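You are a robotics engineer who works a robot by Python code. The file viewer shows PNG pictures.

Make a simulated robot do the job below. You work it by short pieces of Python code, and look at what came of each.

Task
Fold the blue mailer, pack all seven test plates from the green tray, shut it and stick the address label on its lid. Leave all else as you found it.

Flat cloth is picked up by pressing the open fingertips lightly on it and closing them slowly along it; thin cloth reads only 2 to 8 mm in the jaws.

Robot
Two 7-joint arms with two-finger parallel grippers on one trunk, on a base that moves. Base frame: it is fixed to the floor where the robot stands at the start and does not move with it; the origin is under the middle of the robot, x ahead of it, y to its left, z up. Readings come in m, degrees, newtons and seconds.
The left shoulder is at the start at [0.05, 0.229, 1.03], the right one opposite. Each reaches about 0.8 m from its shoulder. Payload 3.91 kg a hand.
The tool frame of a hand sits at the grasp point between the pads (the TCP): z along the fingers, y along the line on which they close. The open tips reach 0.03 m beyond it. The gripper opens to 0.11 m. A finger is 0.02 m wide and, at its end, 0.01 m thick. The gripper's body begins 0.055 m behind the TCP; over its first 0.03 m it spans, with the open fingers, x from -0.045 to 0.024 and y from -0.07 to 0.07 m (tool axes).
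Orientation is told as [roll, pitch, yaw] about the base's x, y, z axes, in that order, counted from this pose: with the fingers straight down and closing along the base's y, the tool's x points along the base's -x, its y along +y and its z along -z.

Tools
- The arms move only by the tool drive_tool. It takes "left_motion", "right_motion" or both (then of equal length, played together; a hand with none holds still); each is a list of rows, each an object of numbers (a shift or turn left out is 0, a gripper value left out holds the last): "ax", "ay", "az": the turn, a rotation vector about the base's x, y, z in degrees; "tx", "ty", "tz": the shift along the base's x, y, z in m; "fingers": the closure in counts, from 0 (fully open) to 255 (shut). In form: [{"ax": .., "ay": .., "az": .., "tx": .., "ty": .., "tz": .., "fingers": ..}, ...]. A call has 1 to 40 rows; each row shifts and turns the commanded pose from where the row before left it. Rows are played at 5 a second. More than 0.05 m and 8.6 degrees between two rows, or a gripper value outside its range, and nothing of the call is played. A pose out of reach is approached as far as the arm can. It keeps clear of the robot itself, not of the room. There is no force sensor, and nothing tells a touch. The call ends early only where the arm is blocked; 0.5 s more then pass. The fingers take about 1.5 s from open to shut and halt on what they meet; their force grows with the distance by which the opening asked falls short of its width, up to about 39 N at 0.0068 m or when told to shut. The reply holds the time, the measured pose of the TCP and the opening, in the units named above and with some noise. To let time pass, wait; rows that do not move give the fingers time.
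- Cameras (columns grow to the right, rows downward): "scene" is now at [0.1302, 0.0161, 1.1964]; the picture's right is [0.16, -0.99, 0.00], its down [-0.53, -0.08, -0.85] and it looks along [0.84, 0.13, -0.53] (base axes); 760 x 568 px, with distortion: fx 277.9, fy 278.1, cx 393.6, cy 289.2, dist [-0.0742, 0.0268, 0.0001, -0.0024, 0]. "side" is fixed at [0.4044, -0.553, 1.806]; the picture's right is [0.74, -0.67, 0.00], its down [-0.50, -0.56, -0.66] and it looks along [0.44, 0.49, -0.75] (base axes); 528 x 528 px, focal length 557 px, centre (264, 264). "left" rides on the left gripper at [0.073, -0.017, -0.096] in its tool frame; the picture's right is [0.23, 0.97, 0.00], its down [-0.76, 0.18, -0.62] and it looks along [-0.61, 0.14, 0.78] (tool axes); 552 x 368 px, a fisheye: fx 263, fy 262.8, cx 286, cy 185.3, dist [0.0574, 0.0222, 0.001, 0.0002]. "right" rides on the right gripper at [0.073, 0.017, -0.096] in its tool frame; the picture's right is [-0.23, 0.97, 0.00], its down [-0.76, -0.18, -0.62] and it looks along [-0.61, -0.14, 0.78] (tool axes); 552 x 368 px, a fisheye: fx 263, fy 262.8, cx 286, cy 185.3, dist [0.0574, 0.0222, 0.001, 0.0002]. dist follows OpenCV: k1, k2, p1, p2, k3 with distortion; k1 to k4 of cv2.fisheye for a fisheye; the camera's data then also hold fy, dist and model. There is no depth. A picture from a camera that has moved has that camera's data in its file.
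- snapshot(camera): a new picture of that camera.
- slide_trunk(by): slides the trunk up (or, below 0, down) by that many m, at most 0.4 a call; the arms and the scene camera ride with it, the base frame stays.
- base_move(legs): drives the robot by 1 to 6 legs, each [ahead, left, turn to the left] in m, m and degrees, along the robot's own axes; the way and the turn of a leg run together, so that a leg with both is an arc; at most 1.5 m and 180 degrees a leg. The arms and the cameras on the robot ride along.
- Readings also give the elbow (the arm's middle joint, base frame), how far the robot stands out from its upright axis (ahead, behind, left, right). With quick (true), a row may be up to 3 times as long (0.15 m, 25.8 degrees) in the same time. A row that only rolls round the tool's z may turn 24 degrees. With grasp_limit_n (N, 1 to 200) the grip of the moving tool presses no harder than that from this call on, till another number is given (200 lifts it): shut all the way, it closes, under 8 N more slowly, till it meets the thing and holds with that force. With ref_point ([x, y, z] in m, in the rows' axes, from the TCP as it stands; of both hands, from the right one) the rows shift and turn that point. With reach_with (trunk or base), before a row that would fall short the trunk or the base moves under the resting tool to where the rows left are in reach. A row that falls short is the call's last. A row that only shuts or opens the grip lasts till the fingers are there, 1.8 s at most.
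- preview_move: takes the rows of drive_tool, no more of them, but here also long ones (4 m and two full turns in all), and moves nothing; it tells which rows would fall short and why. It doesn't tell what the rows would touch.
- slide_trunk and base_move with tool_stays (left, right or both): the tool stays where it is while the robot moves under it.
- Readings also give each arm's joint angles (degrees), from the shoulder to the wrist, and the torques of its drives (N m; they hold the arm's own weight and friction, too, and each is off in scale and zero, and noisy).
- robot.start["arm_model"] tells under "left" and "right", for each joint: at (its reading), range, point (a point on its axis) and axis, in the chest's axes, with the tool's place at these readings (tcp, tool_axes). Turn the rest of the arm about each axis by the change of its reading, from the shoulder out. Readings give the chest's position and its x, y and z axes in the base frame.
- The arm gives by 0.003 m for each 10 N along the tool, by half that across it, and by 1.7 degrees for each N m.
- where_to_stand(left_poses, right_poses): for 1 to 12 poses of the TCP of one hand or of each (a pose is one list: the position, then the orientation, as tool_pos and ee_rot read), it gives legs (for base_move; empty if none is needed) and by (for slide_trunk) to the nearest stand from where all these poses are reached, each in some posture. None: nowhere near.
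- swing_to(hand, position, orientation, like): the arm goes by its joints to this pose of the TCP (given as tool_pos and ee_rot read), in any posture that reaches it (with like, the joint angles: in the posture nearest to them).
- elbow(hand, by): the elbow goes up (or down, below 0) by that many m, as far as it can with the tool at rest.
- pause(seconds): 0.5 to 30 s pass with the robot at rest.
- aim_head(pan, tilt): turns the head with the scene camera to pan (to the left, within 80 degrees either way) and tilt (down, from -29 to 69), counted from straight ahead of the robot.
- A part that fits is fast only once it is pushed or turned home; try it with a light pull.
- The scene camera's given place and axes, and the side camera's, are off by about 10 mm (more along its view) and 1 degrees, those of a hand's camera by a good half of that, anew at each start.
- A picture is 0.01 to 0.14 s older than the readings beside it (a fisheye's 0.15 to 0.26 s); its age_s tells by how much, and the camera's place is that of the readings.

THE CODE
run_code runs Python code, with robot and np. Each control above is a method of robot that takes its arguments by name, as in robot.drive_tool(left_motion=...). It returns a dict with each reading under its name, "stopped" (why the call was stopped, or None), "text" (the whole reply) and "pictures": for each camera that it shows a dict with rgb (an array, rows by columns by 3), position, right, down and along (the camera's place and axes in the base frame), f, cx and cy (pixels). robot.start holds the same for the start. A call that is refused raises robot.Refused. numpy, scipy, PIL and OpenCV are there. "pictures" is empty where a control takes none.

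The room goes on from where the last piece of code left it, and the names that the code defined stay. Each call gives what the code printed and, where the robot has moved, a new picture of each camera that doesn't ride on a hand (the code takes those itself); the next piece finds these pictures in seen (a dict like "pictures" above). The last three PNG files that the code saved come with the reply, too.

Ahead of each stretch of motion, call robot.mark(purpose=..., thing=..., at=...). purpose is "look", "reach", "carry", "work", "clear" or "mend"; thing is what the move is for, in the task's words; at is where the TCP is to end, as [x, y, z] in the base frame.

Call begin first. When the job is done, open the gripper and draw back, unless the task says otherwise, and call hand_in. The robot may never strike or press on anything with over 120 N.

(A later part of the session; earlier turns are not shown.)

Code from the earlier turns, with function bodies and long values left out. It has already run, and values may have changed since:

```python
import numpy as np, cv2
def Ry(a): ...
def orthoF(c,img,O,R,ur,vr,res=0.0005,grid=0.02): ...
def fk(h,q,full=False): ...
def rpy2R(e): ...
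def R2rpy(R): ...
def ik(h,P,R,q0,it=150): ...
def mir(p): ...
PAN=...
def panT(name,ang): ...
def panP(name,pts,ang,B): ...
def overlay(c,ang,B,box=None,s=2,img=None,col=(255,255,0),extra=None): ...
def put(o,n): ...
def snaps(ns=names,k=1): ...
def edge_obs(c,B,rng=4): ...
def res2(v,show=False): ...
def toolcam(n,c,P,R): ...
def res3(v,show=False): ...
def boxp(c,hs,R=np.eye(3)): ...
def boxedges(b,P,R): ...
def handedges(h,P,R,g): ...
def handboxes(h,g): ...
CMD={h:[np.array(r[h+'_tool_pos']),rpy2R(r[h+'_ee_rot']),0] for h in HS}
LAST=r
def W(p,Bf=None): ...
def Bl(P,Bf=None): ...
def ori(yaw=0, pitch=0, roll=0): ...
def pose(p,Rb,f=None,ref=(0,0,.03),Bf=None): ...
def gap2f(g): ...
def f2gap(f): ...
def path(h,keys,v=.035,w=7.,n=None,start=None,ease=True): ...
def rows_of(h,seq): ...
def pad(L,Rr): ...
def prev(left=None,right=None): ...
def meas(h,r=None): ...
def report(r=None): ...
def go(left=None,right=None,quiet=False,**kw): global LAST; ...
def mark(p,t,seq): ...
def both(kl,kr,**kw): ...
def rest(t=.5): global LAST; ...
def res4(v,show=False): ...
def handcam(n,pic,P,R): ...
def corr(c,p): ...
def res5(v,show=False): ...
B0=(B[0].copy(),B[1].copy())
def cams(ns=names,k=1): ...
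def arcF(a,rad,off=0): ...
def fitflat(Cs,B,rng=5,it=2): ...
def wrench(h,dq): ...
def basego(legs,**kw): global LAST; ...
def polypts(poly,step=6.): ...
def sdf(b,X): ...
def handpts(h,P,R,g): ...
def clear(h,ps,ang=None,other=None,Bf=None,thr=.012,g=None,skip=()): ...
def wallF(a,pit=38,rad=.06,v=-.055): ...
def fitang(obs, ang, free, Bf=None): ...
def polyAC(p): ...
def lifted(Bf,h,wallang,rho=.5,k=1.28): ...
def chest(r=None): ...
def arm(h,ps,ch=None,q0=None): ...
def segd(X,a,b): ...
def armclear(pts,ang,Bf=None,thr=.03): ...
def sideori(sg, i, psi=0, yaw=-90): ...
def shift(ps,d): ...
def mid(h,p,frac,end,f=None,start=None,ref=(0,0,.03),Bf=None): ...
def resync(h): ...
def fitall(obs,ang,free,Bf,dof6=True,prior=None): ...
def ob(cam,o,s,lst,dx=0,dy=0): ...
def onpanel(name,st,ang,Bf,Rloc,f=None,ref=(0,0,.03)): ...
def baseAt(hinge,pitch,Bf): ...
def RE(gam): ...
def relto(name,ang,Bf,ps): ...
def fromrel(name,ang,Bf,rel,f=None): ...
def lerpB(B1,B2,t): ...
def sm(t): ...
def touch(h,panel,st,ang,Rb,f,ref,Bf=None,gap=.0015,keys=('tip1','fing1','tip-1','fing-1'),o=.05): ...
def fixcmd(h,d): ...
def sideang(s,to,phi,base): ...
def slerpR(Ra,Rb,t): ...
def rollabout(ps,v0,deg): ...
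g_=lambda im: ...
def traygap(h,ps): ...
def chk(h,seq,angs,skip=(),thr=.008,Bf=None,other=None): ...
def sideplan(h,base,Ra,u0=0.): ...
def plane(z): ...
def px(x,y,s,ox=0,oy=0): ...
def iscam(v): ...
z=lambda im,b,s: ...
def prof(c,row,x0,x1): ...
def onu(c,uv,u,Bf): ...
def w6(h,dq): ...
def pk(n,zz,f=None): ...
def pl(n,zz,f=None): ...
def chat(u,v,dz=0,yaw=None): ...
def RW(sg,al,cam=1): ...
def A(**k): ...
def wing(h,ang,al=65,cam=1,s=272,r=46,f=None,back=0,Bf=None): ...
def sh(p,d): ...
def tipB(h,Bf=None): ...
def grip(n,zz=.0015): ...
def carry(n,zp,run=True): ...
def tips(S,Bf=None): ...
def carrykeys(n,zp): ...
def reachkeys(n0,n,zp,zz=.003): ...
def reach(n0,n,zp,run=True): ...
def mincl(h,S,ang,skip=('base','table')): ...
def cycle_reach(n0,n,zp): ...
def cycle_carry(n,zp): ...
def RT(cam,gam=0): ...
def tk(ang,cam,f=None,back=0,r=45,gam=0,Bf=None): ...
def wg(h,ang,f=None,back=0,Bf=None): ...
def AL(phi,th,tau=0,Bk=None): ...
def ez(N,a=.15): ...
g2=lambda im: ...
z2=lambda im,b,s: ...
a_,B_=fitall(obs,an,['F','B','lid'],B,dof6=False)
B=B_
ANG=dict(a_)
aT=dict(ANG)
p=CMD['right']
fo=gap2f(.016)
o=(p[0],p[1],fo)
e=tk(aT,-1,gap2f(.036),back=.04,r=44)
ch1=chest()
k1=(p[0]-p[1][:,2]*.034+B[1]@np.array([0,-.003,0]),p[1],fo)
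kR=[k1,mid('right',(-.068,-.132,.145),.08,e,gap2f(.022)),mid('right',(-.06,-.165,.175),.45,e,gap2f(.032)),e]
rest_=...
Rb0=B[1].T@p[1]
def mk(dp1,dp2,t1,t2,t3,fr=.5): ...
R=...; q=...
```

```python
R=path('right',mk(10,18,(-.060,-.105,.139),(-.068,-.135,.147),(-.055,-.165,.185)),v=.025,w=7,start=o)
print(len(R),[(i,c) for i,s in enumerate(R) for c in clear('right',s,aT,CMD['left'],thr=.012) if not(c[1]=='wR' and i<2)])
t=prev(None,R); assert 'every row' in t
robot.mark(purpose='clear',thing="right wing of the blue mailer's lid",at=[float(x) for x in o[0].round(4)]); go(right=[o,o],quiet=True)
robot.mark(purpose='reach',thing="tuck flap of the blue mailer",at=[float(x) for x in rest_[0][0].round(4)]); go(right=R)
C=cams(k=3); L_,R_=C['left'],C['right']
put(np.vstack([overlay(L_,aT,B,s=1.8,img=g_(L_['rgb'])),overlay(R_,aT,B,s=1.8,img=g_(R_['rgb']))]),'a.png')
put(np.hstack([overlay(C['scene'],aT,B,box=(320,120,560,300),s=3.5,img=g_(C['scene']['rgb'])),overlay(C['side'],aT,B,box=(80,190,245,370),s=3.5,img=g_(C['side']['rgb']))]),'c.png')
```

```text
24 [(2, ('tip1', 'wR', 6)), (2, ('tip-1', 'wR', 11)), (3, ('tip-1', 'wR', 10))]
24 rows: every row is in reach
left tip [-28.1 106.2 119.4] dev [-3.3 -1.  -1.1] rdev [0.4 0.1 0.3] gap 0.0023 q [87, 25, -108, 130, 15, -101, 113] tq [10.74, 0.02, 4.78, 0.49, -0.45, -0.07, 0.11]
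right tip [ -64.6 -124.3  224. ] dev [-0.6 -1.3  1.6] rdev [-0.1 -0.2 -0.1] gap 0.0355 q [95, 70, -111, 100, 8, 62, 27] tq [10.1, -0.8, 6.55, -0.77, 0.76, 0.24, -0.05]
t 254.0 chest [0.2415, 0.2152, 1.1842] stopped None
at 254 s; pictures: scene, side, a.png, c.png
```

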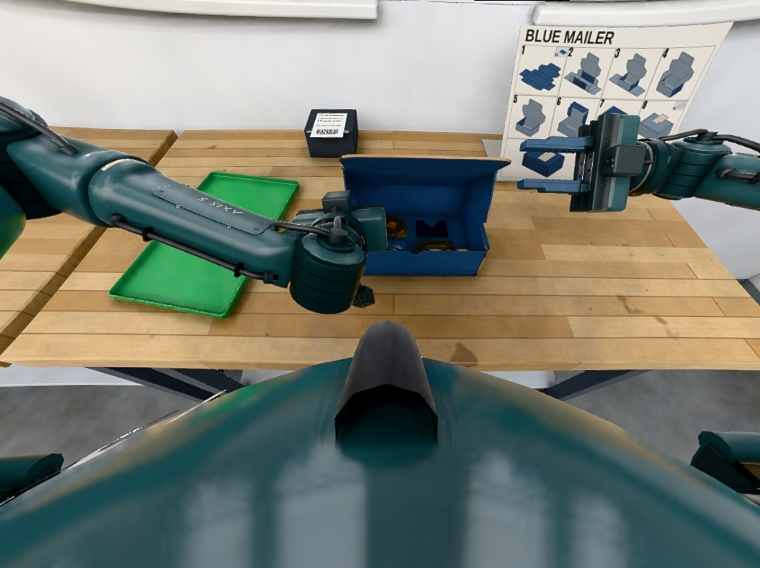

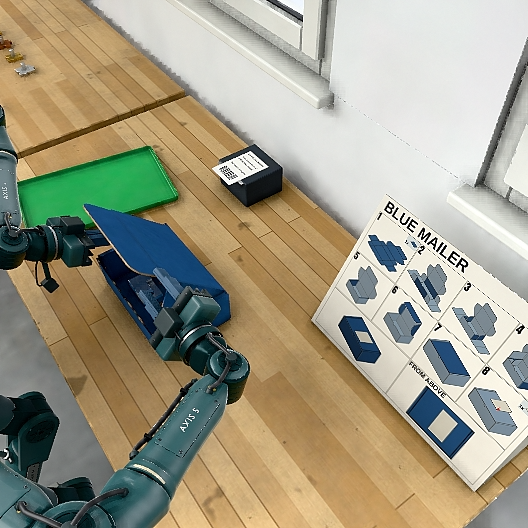

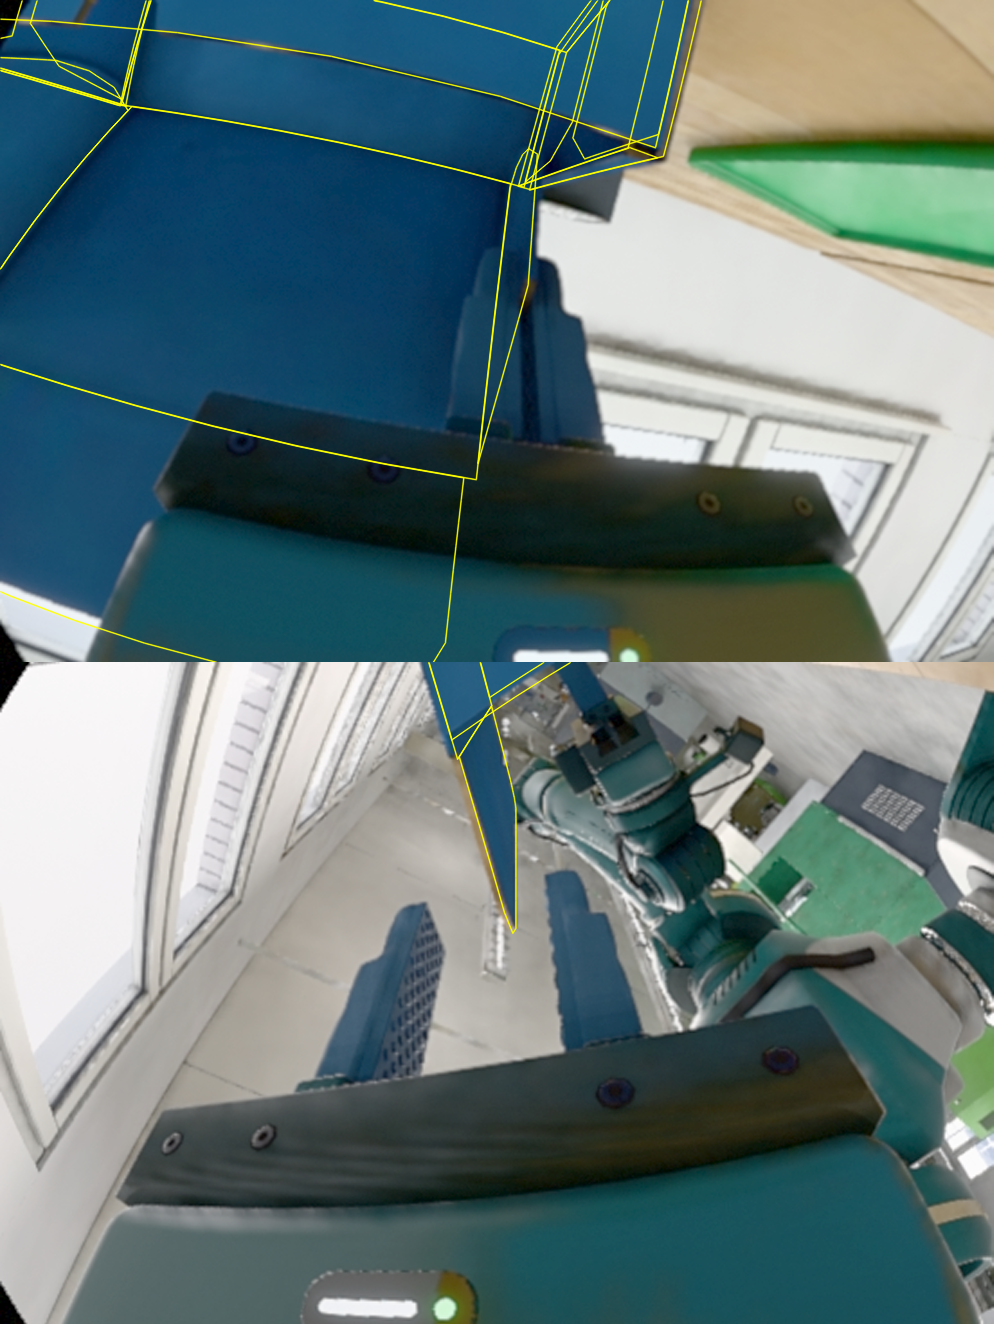

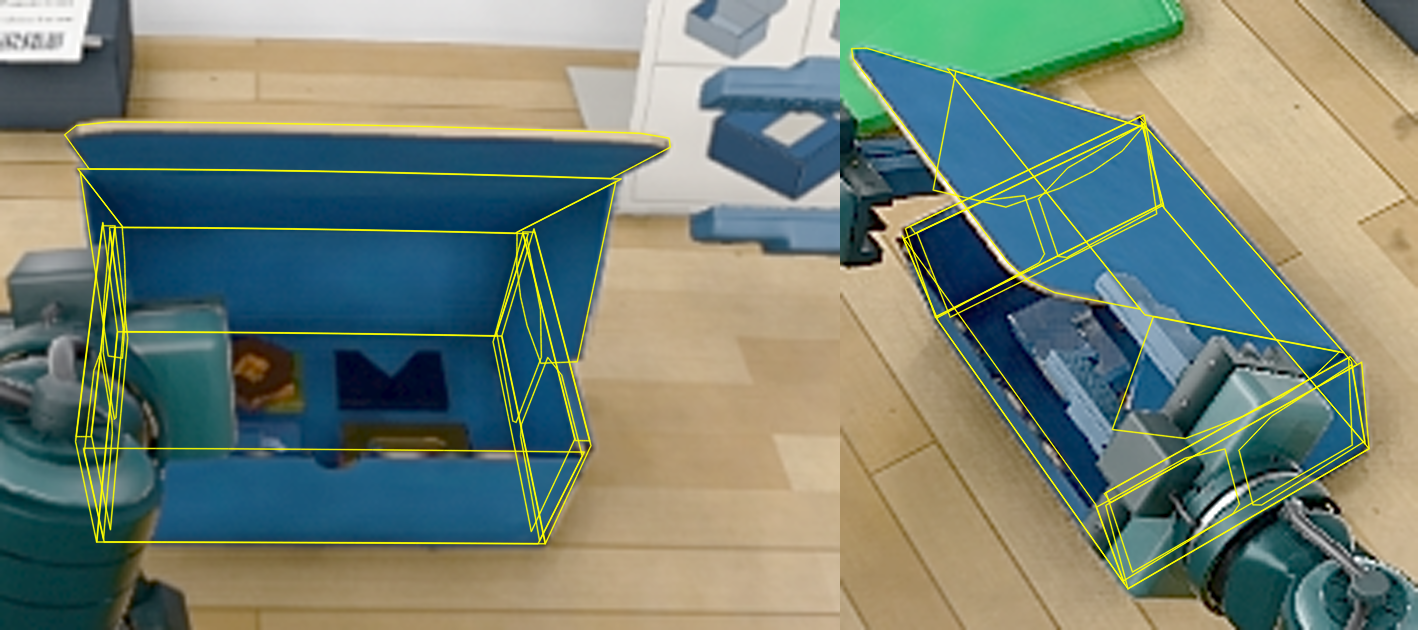

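```python
kp=tk(aT,-1,gap2f(.022),r=45); R=path('right',[kp],v=.014); kc=tk(aT,-1,255,r=45)
go(right=R+[kc]*4)
assert .0012<LAST['right_finger_gap']<.0035
p=CMD['left']; oL=(p[0],p[1],gap2f(.016)); RbL=B[1].T@p[1]; print((Bl(p[0]+p[1][:,2]*.03)*1000).round(1))
kL=[(p[0]-p[1][:,2]*.04+B[1]@np.array([0,.003,0]),p[1],oL[2]),pose((-.075,.145,.148),Ry(10)@RbL,oL[2]),pose((-.07,.18,.17),Ry(24)@RbL,gap2f(.03))]
Lp=path('left',kL,v=.025,w=7,start=oL); tips(Lp)
print([(i,c) for i,s in enumerate(Lp) for c in clear('left',s,aT,CMD['right'],thr=.012) if not(c[1]=='wL' and i<2)]); t=prev(Lp)
C=cams(['right'],k=2); put(overlay(C['right'],aT,B,s=1.8,img=g_(C['right']['rgb'])),'a.png')
```

```text
left tip [-28.  106.2 119.5] dev [-3.2 -1.  -1. ] rdev [0.4 0.1 0.4] gap 0.0023 q [87, 24, -108, 130, 15, -101, 113] tq [10.76, 0.08, 4.82, 0.34, -0.41, -0.01, 0.09]
right tip [-64.8 -83.  223.9] dev [-0.1  0.   0.7] rdev [-0.1 -0.2 -0. ] gap 0.0018 q [95, 66, -111, 104, 10, 55, 25] tq [11.45, -0.55, 7.03, -0.55, 0.75, 0.25, -0.09]
t 256.5 chest [0.2407, 0.2162, 1.1872] stopped None
[-24.8 106.9 120.6]
[[-37, 107, 125], [-57, 109, 134], [-68, 118, 141], [-75, 141, 147], [-76, 158, 154], [-73, 174, 164], [-70, 180, 170]]
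[]
7 rows: every row is in reach
at 257 s; pictures: scene, side, a.png
```

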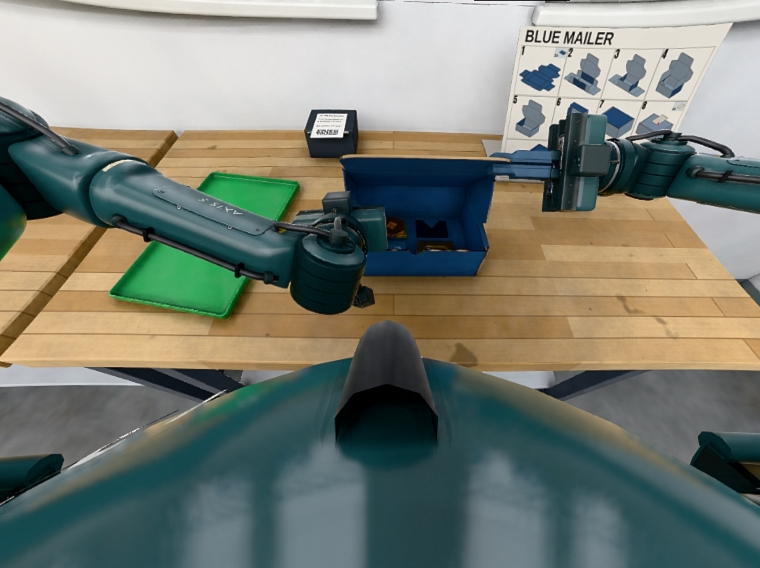

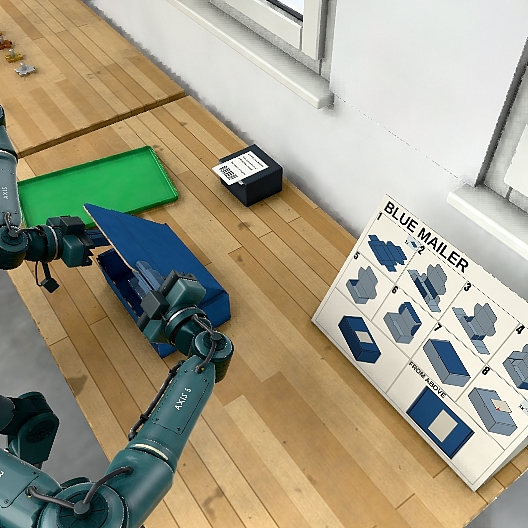

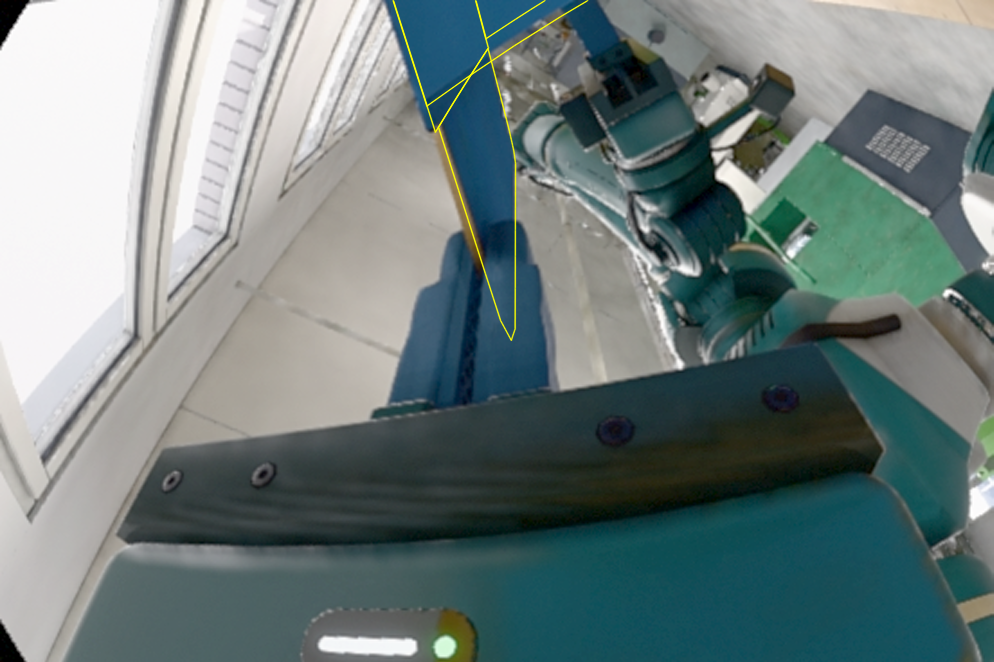

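```python
phi0=aT['B']+aT['lid']-90
def AT(phi,tau,Bk): return dict(ANG,B=Bk,lid=phi+90-Bk,tuck=tau,wL=92,wR=92)
eL=pose((-.03,.03,.175),ori(0),gap2f(.05))
kL=kL[:2]+[pose((-.068,.175,.175),Ry(26)@RbL,gap2f(.03)),pose((-.045,.14,.215),ori(0,14),gap2f(.045)),pose((-.032,.07,.205),ori(0,3),gap2f(.05)),eL]
N=25; Lp=path('left',kL,n=N,start=oL)
X=np.r_[np.zeros(6),ez(N-6)]
AS=[AT(phi0+(59-phi0)*sm(np.clip((x-.25)/.75,0,1)),102*min(1,x*1.05),aT['B']+(88.5-aT['B'])*x) for x in X]
R=[tk(a,-1,255,r=45) for a in AS]
for i,(a,l,r) in enumerate(zip(AS,Lp,R)):
    c1=[c for c in clear('left',l,a,r,thr=.012) if not(c[1]=='wL' and i<4)]; c2=[c for c in clear('right',r,a,thr=.004) if c[1]!='tuck']
    if c1 or c2: print(i,round(a['tuck']),c1,c2)
print('tuck tip',(Bl(panP('tuck',[(389.5,0)],AS[-1],B)[0])*1000).round(1),'wall top',(Bl(panP('F',[(-161,0)],AS[-1],B)[0])*1000).round(1))
t=prev(Lp,R)
```

```text
21 97 [] [('tip1', 'wR', 4)]
22 102 [] [('tip1', 'wR', 0)]
23 102 [] [('tip1', 'wR', 0)]
24 102 [] [('tip1', 'wR', 0)]
tuck tip [-74.7   0.   91.3] wall top [-84.   -0.   80.9]
25 rows: every row is in reach
at 257 s; pictures: scene, side
```

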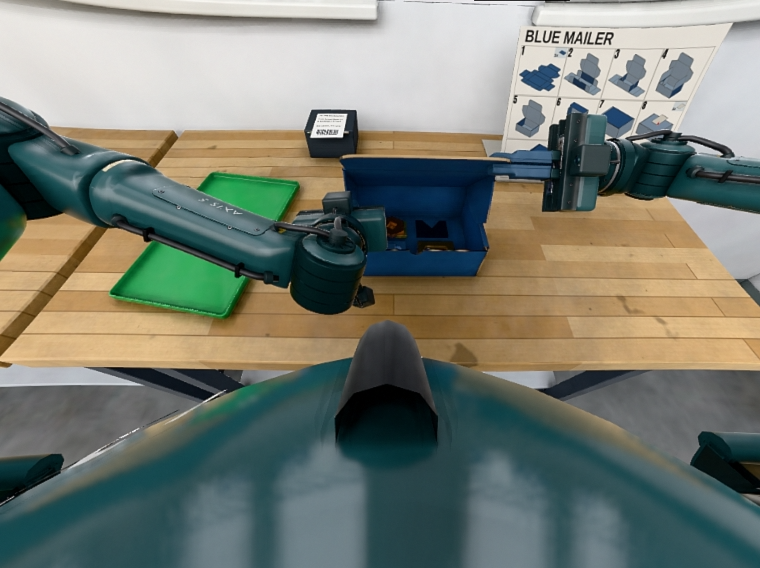

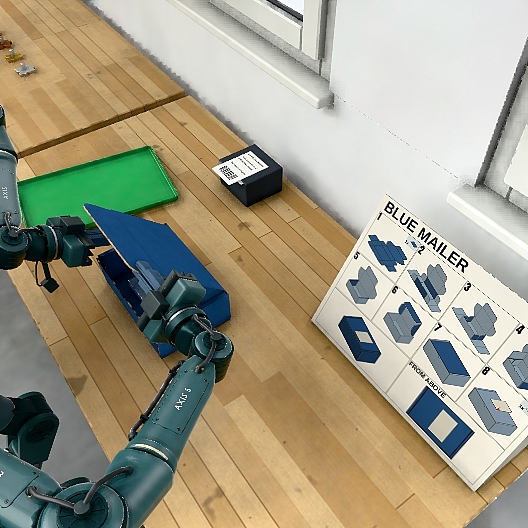

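```python
AS=[AT(phi0+(59-phi0)*sm(np.clip((x-.25)/.75,0,1)),101*min(1,x*1.03),aT['B']+(88.5-aT['B'])*x) for x in X]
R=[tk(a,-1,255,r=45) for a in AS]
robot.mark(purpose='clear',thing="left wing of the blue mailer's lid",at=[float(x) for x in Lp[5][0].round(4)]); go(left=[oL,oL]+Lp[:6],quiet=True)
mark('work','tuck flap of the blue mailer',R); go(left=Lp[6:],right=R[6:])
C=cams(k=3); L_,R_=C['left'],C['right']; an=AS[-1]
put(np.vstack([overlay(L_,an,B,s=1.8,img=g_(L_['rgb'])),overlay(R_,an,B,s=1.8,img=g_(R_['rgb']))]),'a.png')
put(np.hstack([overlay(C['scene'],an,B,box=(320,120,560,300),s=3.5,img=g_(C['scene']['rgb'])),overlay(C['side'],an,B,box=(80,190,245,370),s=3.5,img=g_(C['side']['rgb']))]),'c.png')
put(np.vstack([z(L_['rgb'],(0,0,552,230),2.4),z(R_['rgb'],(0,0,552,230),2.4)]),'b.png')
```

```text
left tip [-32.3  28.2 174.6] dev [-2.4 -1.9 -0.4] rdev [ 0.1 -0.2 -0.1] gap 0.0501 q [95, 9, -81, 81, 94, -101, 73] tq [14.61, 0.8, 6.05, -0.12, 0.04, 0.02, -0.02]
right tip [-68.5 -83.8 118.1] dev [-2.4 -0.8 -0.4] rdev [-0.  -0.   0.1] gap 0.0018 q [64, 62, -90, 95, 0, 57, -96] tq [11.26, 3.4, 7.17, -0.38, 0.79, -0.29, -0.22]
t 263.0 chest [0.2418, 0.2163, 1.1866] stopped None
at 263 s; pictures: scene, side, a.png, c.png, b.png
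```

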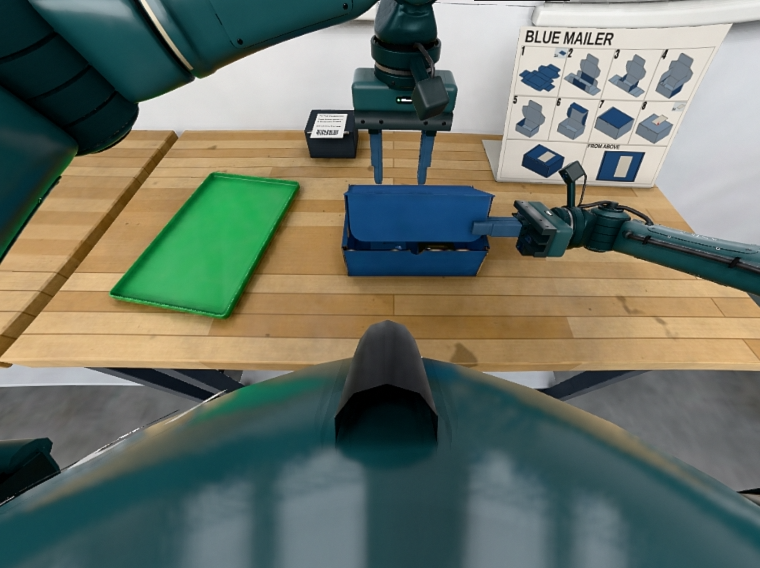

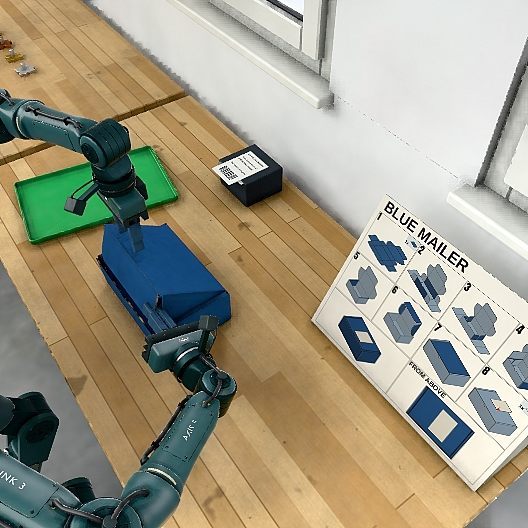

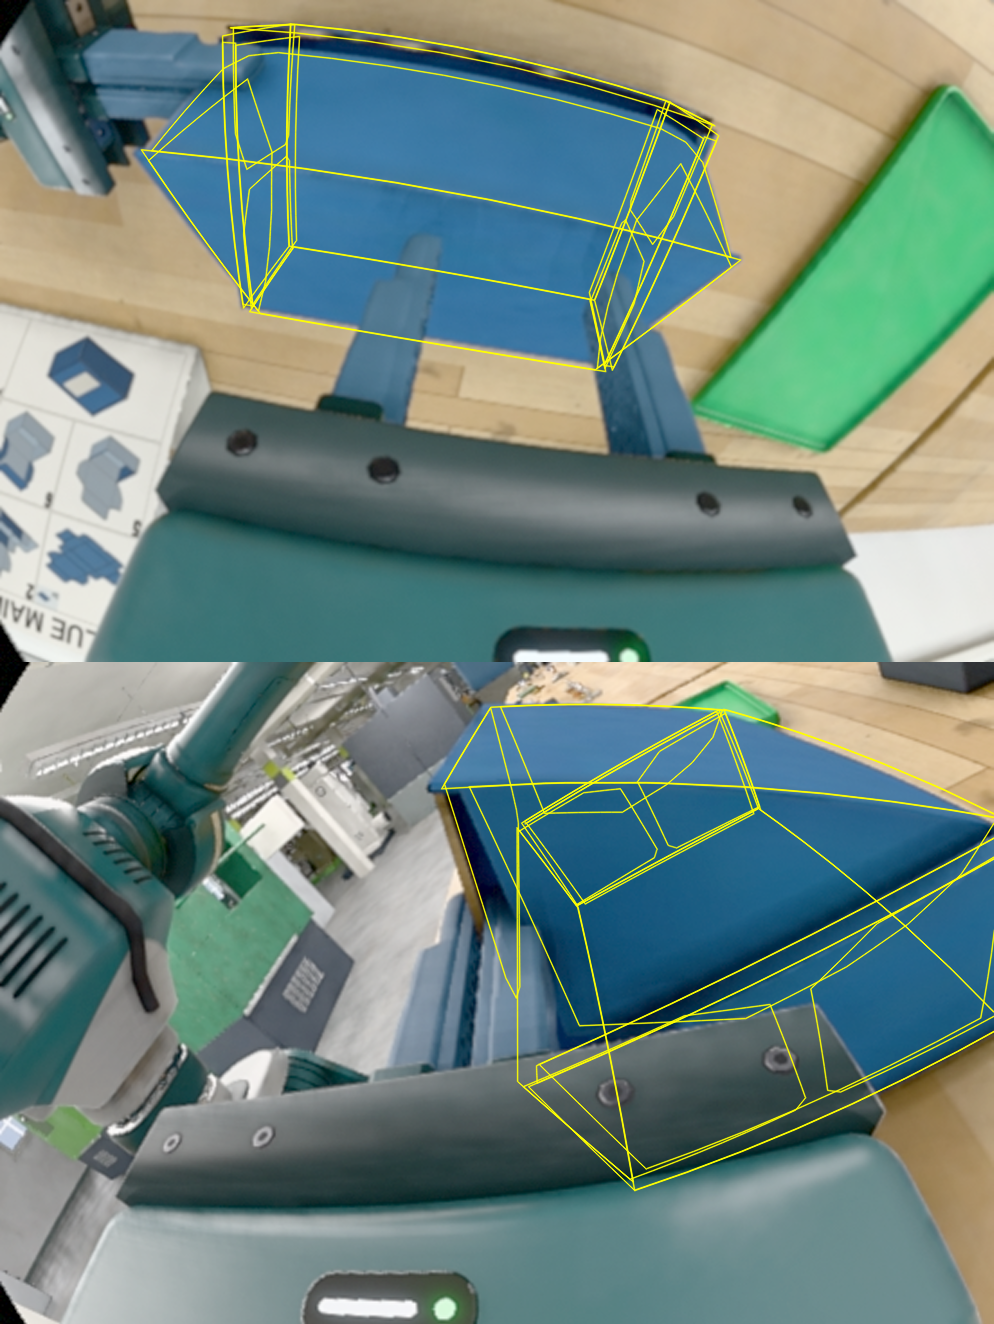

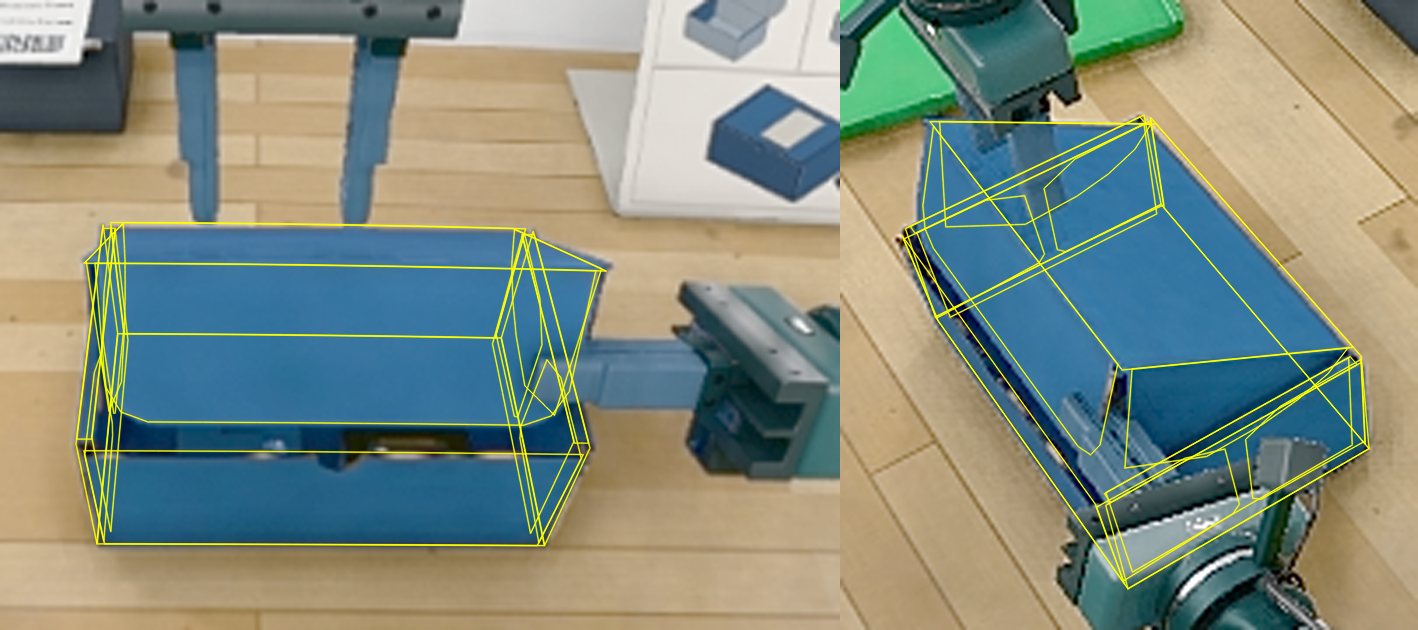

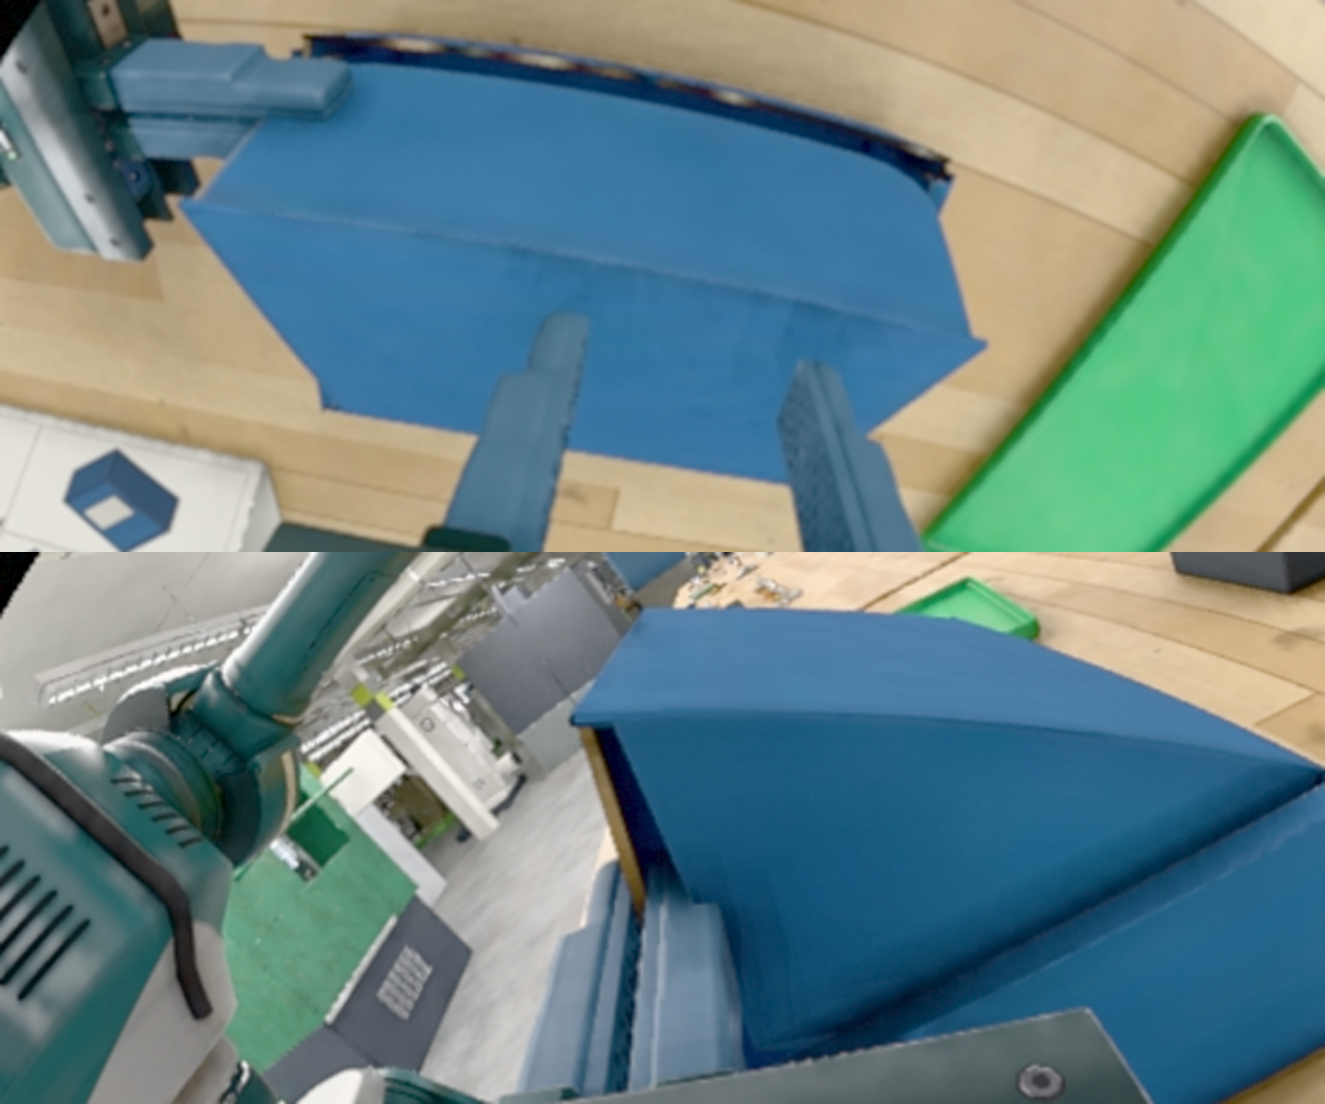

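```python
AS=[AT(59+8*x,101,88.5) for x in ez(6)]; R=[tk(a,-1,255,r=45) for a in AS]
Lp=path('left',[pose((-.03,.02,.139),ori(0),gap2f(.05))],n=6)
print([c for c in clear('right',R[-1],AS[-1],thr=.006) if c[1]!='tuck'],clear('left',Lp[-1],AS[-1],R[-1],thr=.012))
mark('work','tuck flap of the blue mailer',R); go(left=Lp,right=R)
C=cams(k=3); L_,R_=C['left'],C['right']; an=AS[-1]
put(np.hstack([overlay(C['scene'],an,B,box=(320,140,560,300),s=3.5,img=g_(C['scene']['rgb'])),z(C['side']['rgb'],(80,200,245,360),3.5)]),'c.png')
put(np.vstack([z(L_['rgb'],(0,0,552,230),2.4),z(R_['rgb'],(0,0,552,230),2.4)]),'b.png')
```

```text
[('tip1', 'wR', 1), ('fing1', 'wR', 5), ('fing1', 'oR', 4), ('tip1', 'sR', 5), ('fing1', 'sR', 4), ('tip1', 'iR', 5), ('fing1', 'iR', 4)] [('tip1', 'lid', 6), ('tip-1', 'lid', 6)]
left tip [-32.8  18.2 138.1] dev [-2.9 -1.9 -0.9] rdev [ 0.1 -0.2 -0.1] gap 0.0501 q [93, 8, -85, 81, 92, -96, 73] tq [15.02, 0.46, 6.25, 0.03, 0.08, -0.03, 0.0]
right tip [-71.6 -84.7  97.8] dev [-1.7 -1.7  0.3] rdev [ 0.  0. -0.] gap 0.0018 q [61, 61, -90, 93, 0, 58, -107] tq [11.07, 3.64, 6.67, -0.38, 0.79, -0.46, -0.09]
t 264.7 chest [0.2411, 0.2155, 1.187] stopped None
at 265 s; pictures: scene, side, c.png, b.png
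```

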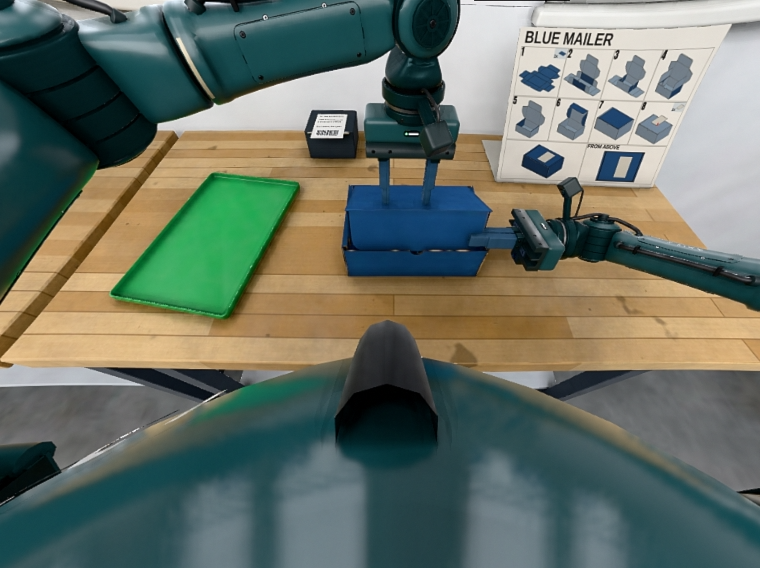

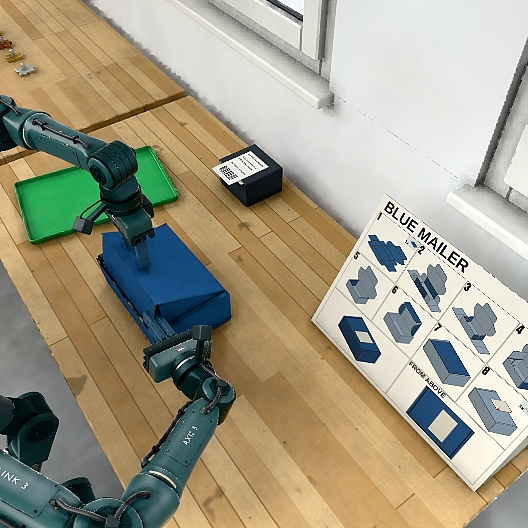

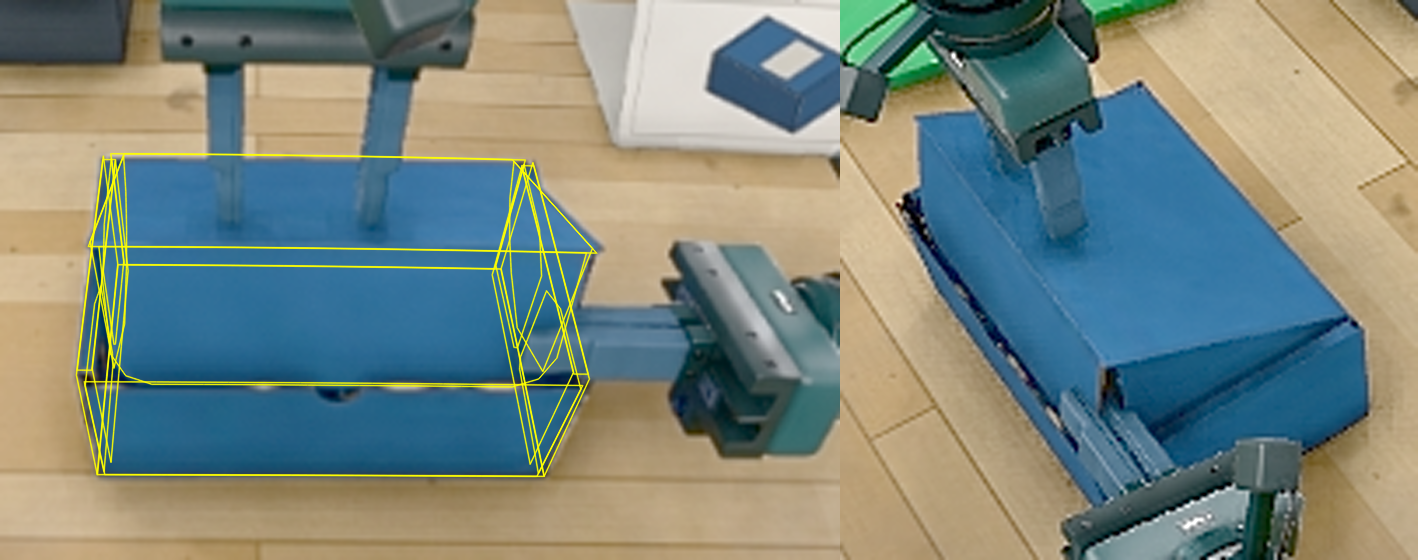

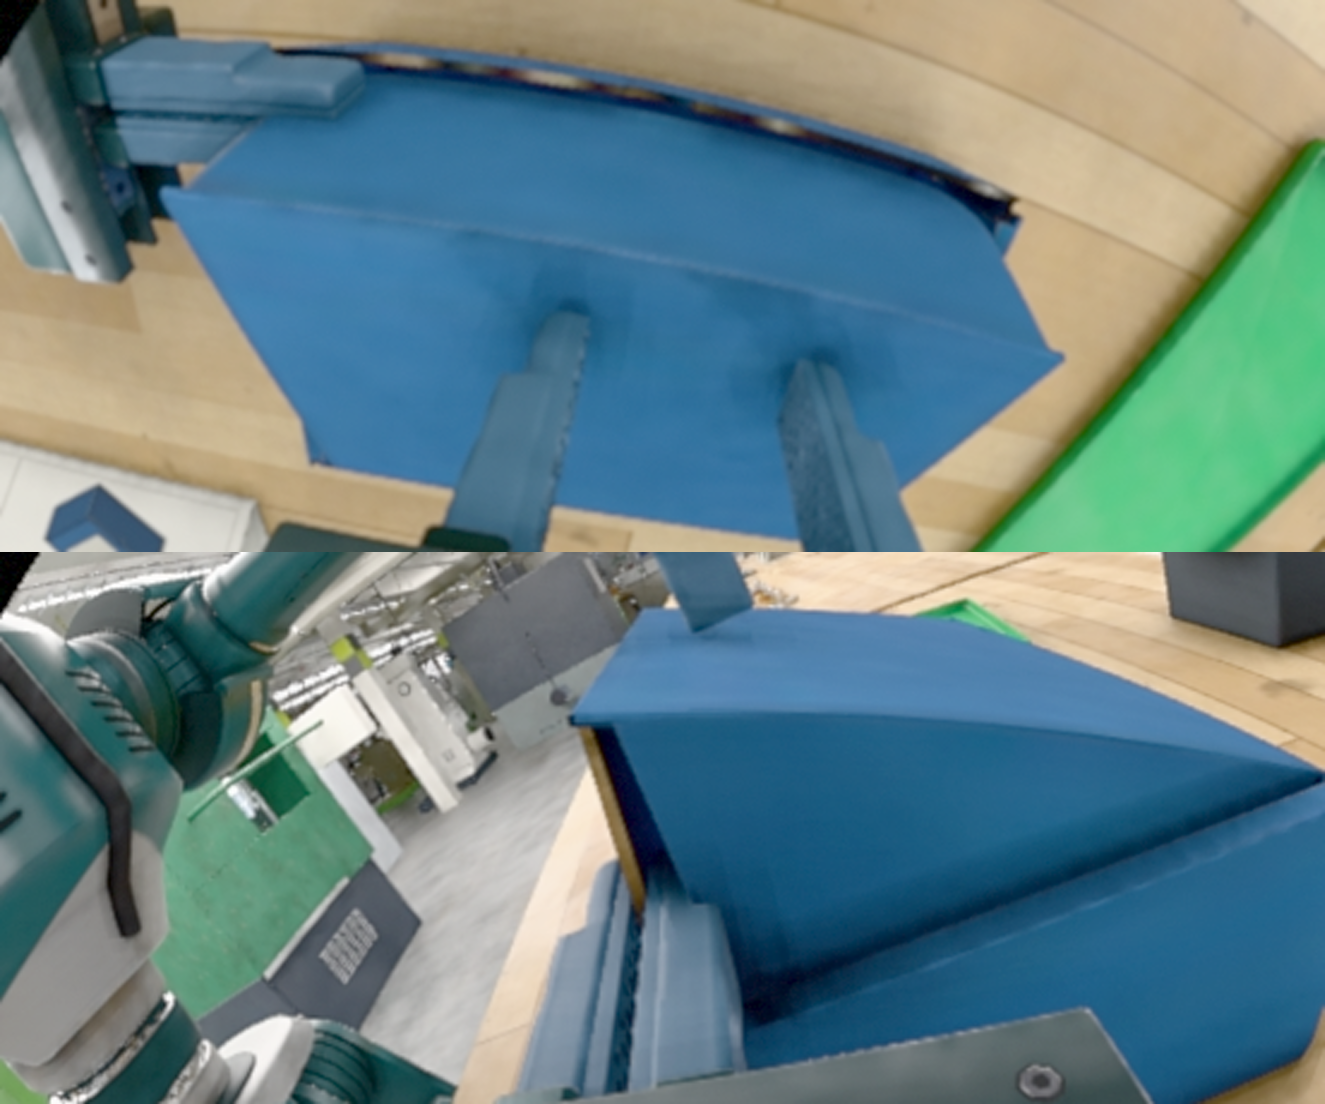

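```python
p=CMD['right']; nrm=B[1]@np.array([-np.cos(np.radians(12)),0,np.sin(np.radians(12))])
o1=(p[0]+nrm*.002,p[1],gap2f(.006)); o2=(p[0]+nrm*.0048,p[1],gap2f(.012))
k1=(o2[0]-p[1][:,2]*.035+nrm*.001+[0,0,.001],p[1],o2[2]); k2=(o2[0]-p[1][:,2]*.09+[0,0,.02],p[1],o2[2])
R=[o1,o2,o2]+path('right',[k1,k2],v=.02,start=o2)
l0=pose((-.03,.02,.136),ori(0),gap2f(.05))
robot.mark(purpose='clear',thing='tuck flap of the blue mailer',at=[float(x) for x in k2[0].round(4)]); go(left=[l0],right=R)
C=cams(['left','side'],k=2); put(z(C['left']['rgb'],(0,0,552,230),2.4),'b.png')
```

```text
left tip [-33.1  17.6 135.7] dev [-2.9 -2.5 -0.3] rdev [0.2 0.3 0.1] gap 0.0501 q [93, 8, -85, 81, 92, -96, 73] tq [13.49, 0.32, 4.9, -0.51, -0.14, -0.23, -0.03]
right tip [ -75.4 -173.1  118.1] dev [-1.  -0.1 -0.4] rdev [-0.  -0.1 -0.4] gap 0.0123 q [61, 70, -87, 88, -1, 72, -104] tq [9.78, 4.04, 6.51, -0.71, 0.8, 0.38, -0.05]
t 267.0 chest [0.2411, 0.2154, 1.187] stopped None
at 267 s; pictures: scene, side, b.png
```

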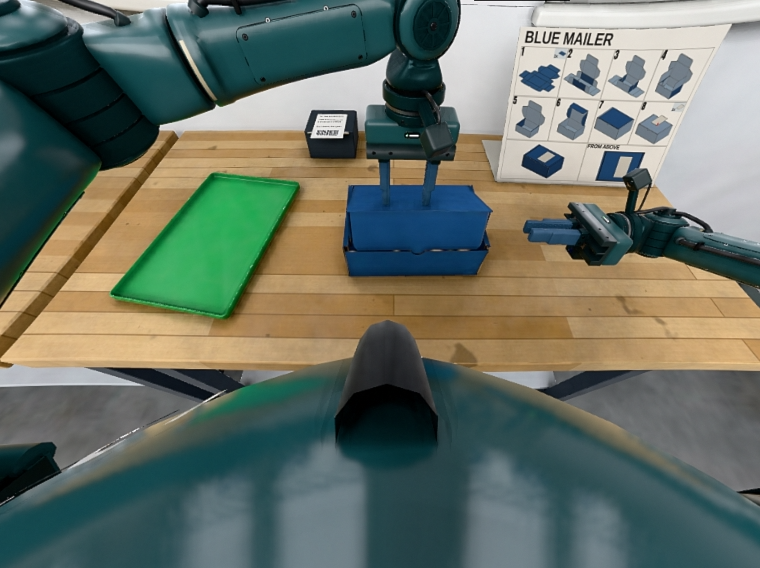

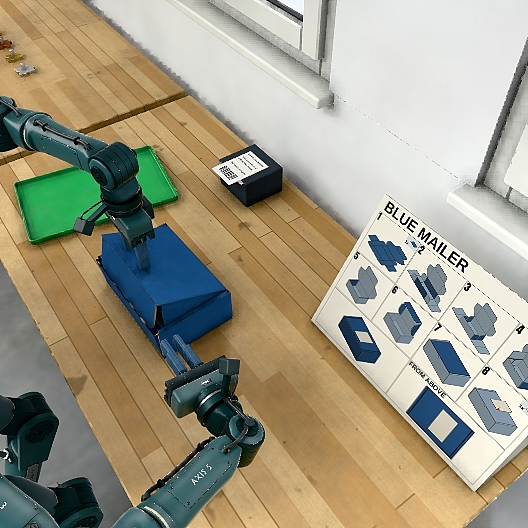

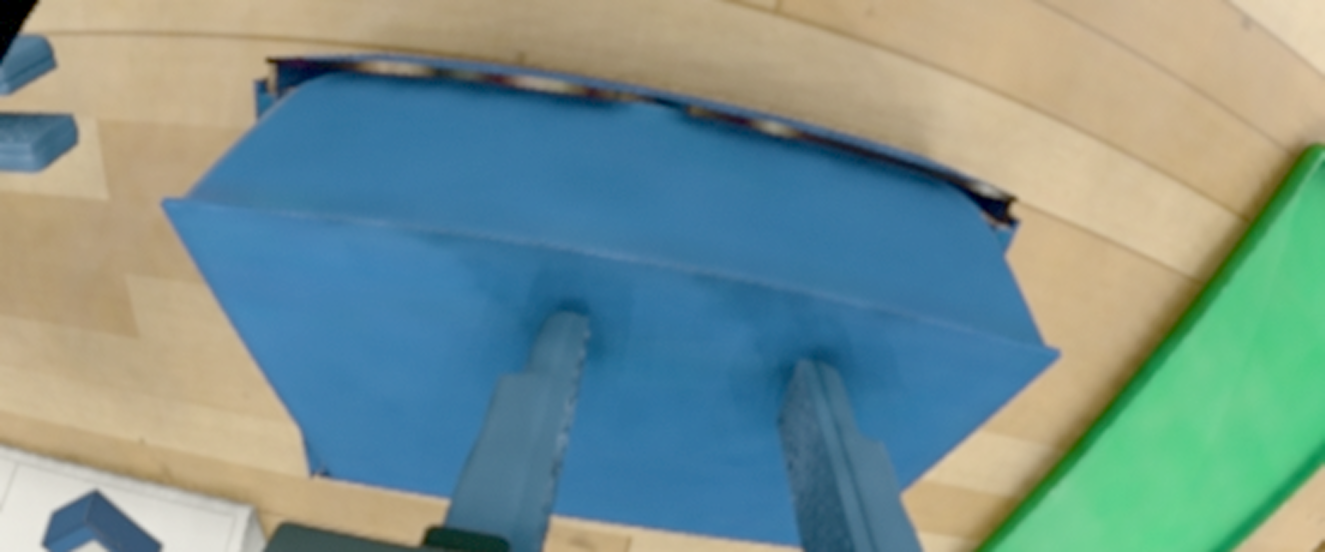

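```python
f50=gap2f(.05)
Lp=path('left',[pose((-.0365,.02,.115),ori(0),f50),pose((-.040,.02,.095),ori(0),f50),pose((-.0405,.02,.081),ori(0),f50)],v=.007)
tq1=np.array(LAST['left_joint torques'])
mark('work','lid of the blue mailer',Lp); go(left=Lp+[Lp[-1]]*2)
print(wrench('left',np.array(LAST['left_joint torques'])-tq1).round(1))
C=cams(k=3); L_,R_=C['left'],C['right']
put(np.vstack([z(L_['rgb'],(0,0,552,260),2.2),z(R_['rgb'],(0,0,552,260),2.2)]),'b.png')
put(np.hstack([z(C['scene']['rgb'],(320,140,540,300),3.5),z(C['side']['rgb'],(80,210,245,370),3.5)]),'c.png')
```

```text
left tip [-42.   18.9  80.7] dev [-1.4 -1.2 -0.3] rdev [0.2 0.1 0.1] gap 0.0501 q [88, 9, -88, 84, 88, -92, 76] tq [13.15, -0.35, 5.32, 0.21, 0.05, -0.12, -0.03]
right tip [ -76.3 -173.   118.6] dev [-1.9  0.   0.1] rdev [ 0.  -0.  -0.4] gap 0.0123 q [61, 70, -87, 88, -1, 71, -104] tq [10.62, 5.11, 6.4, 0.1, 0.82, 0.32, 0.0]
t 269.4 chest [0.2413, 0.2154, 1.187] stopped None
[-0.8 -0.8  0.3]
at 269 s; pictures: scene, side, b.png, c.png
```

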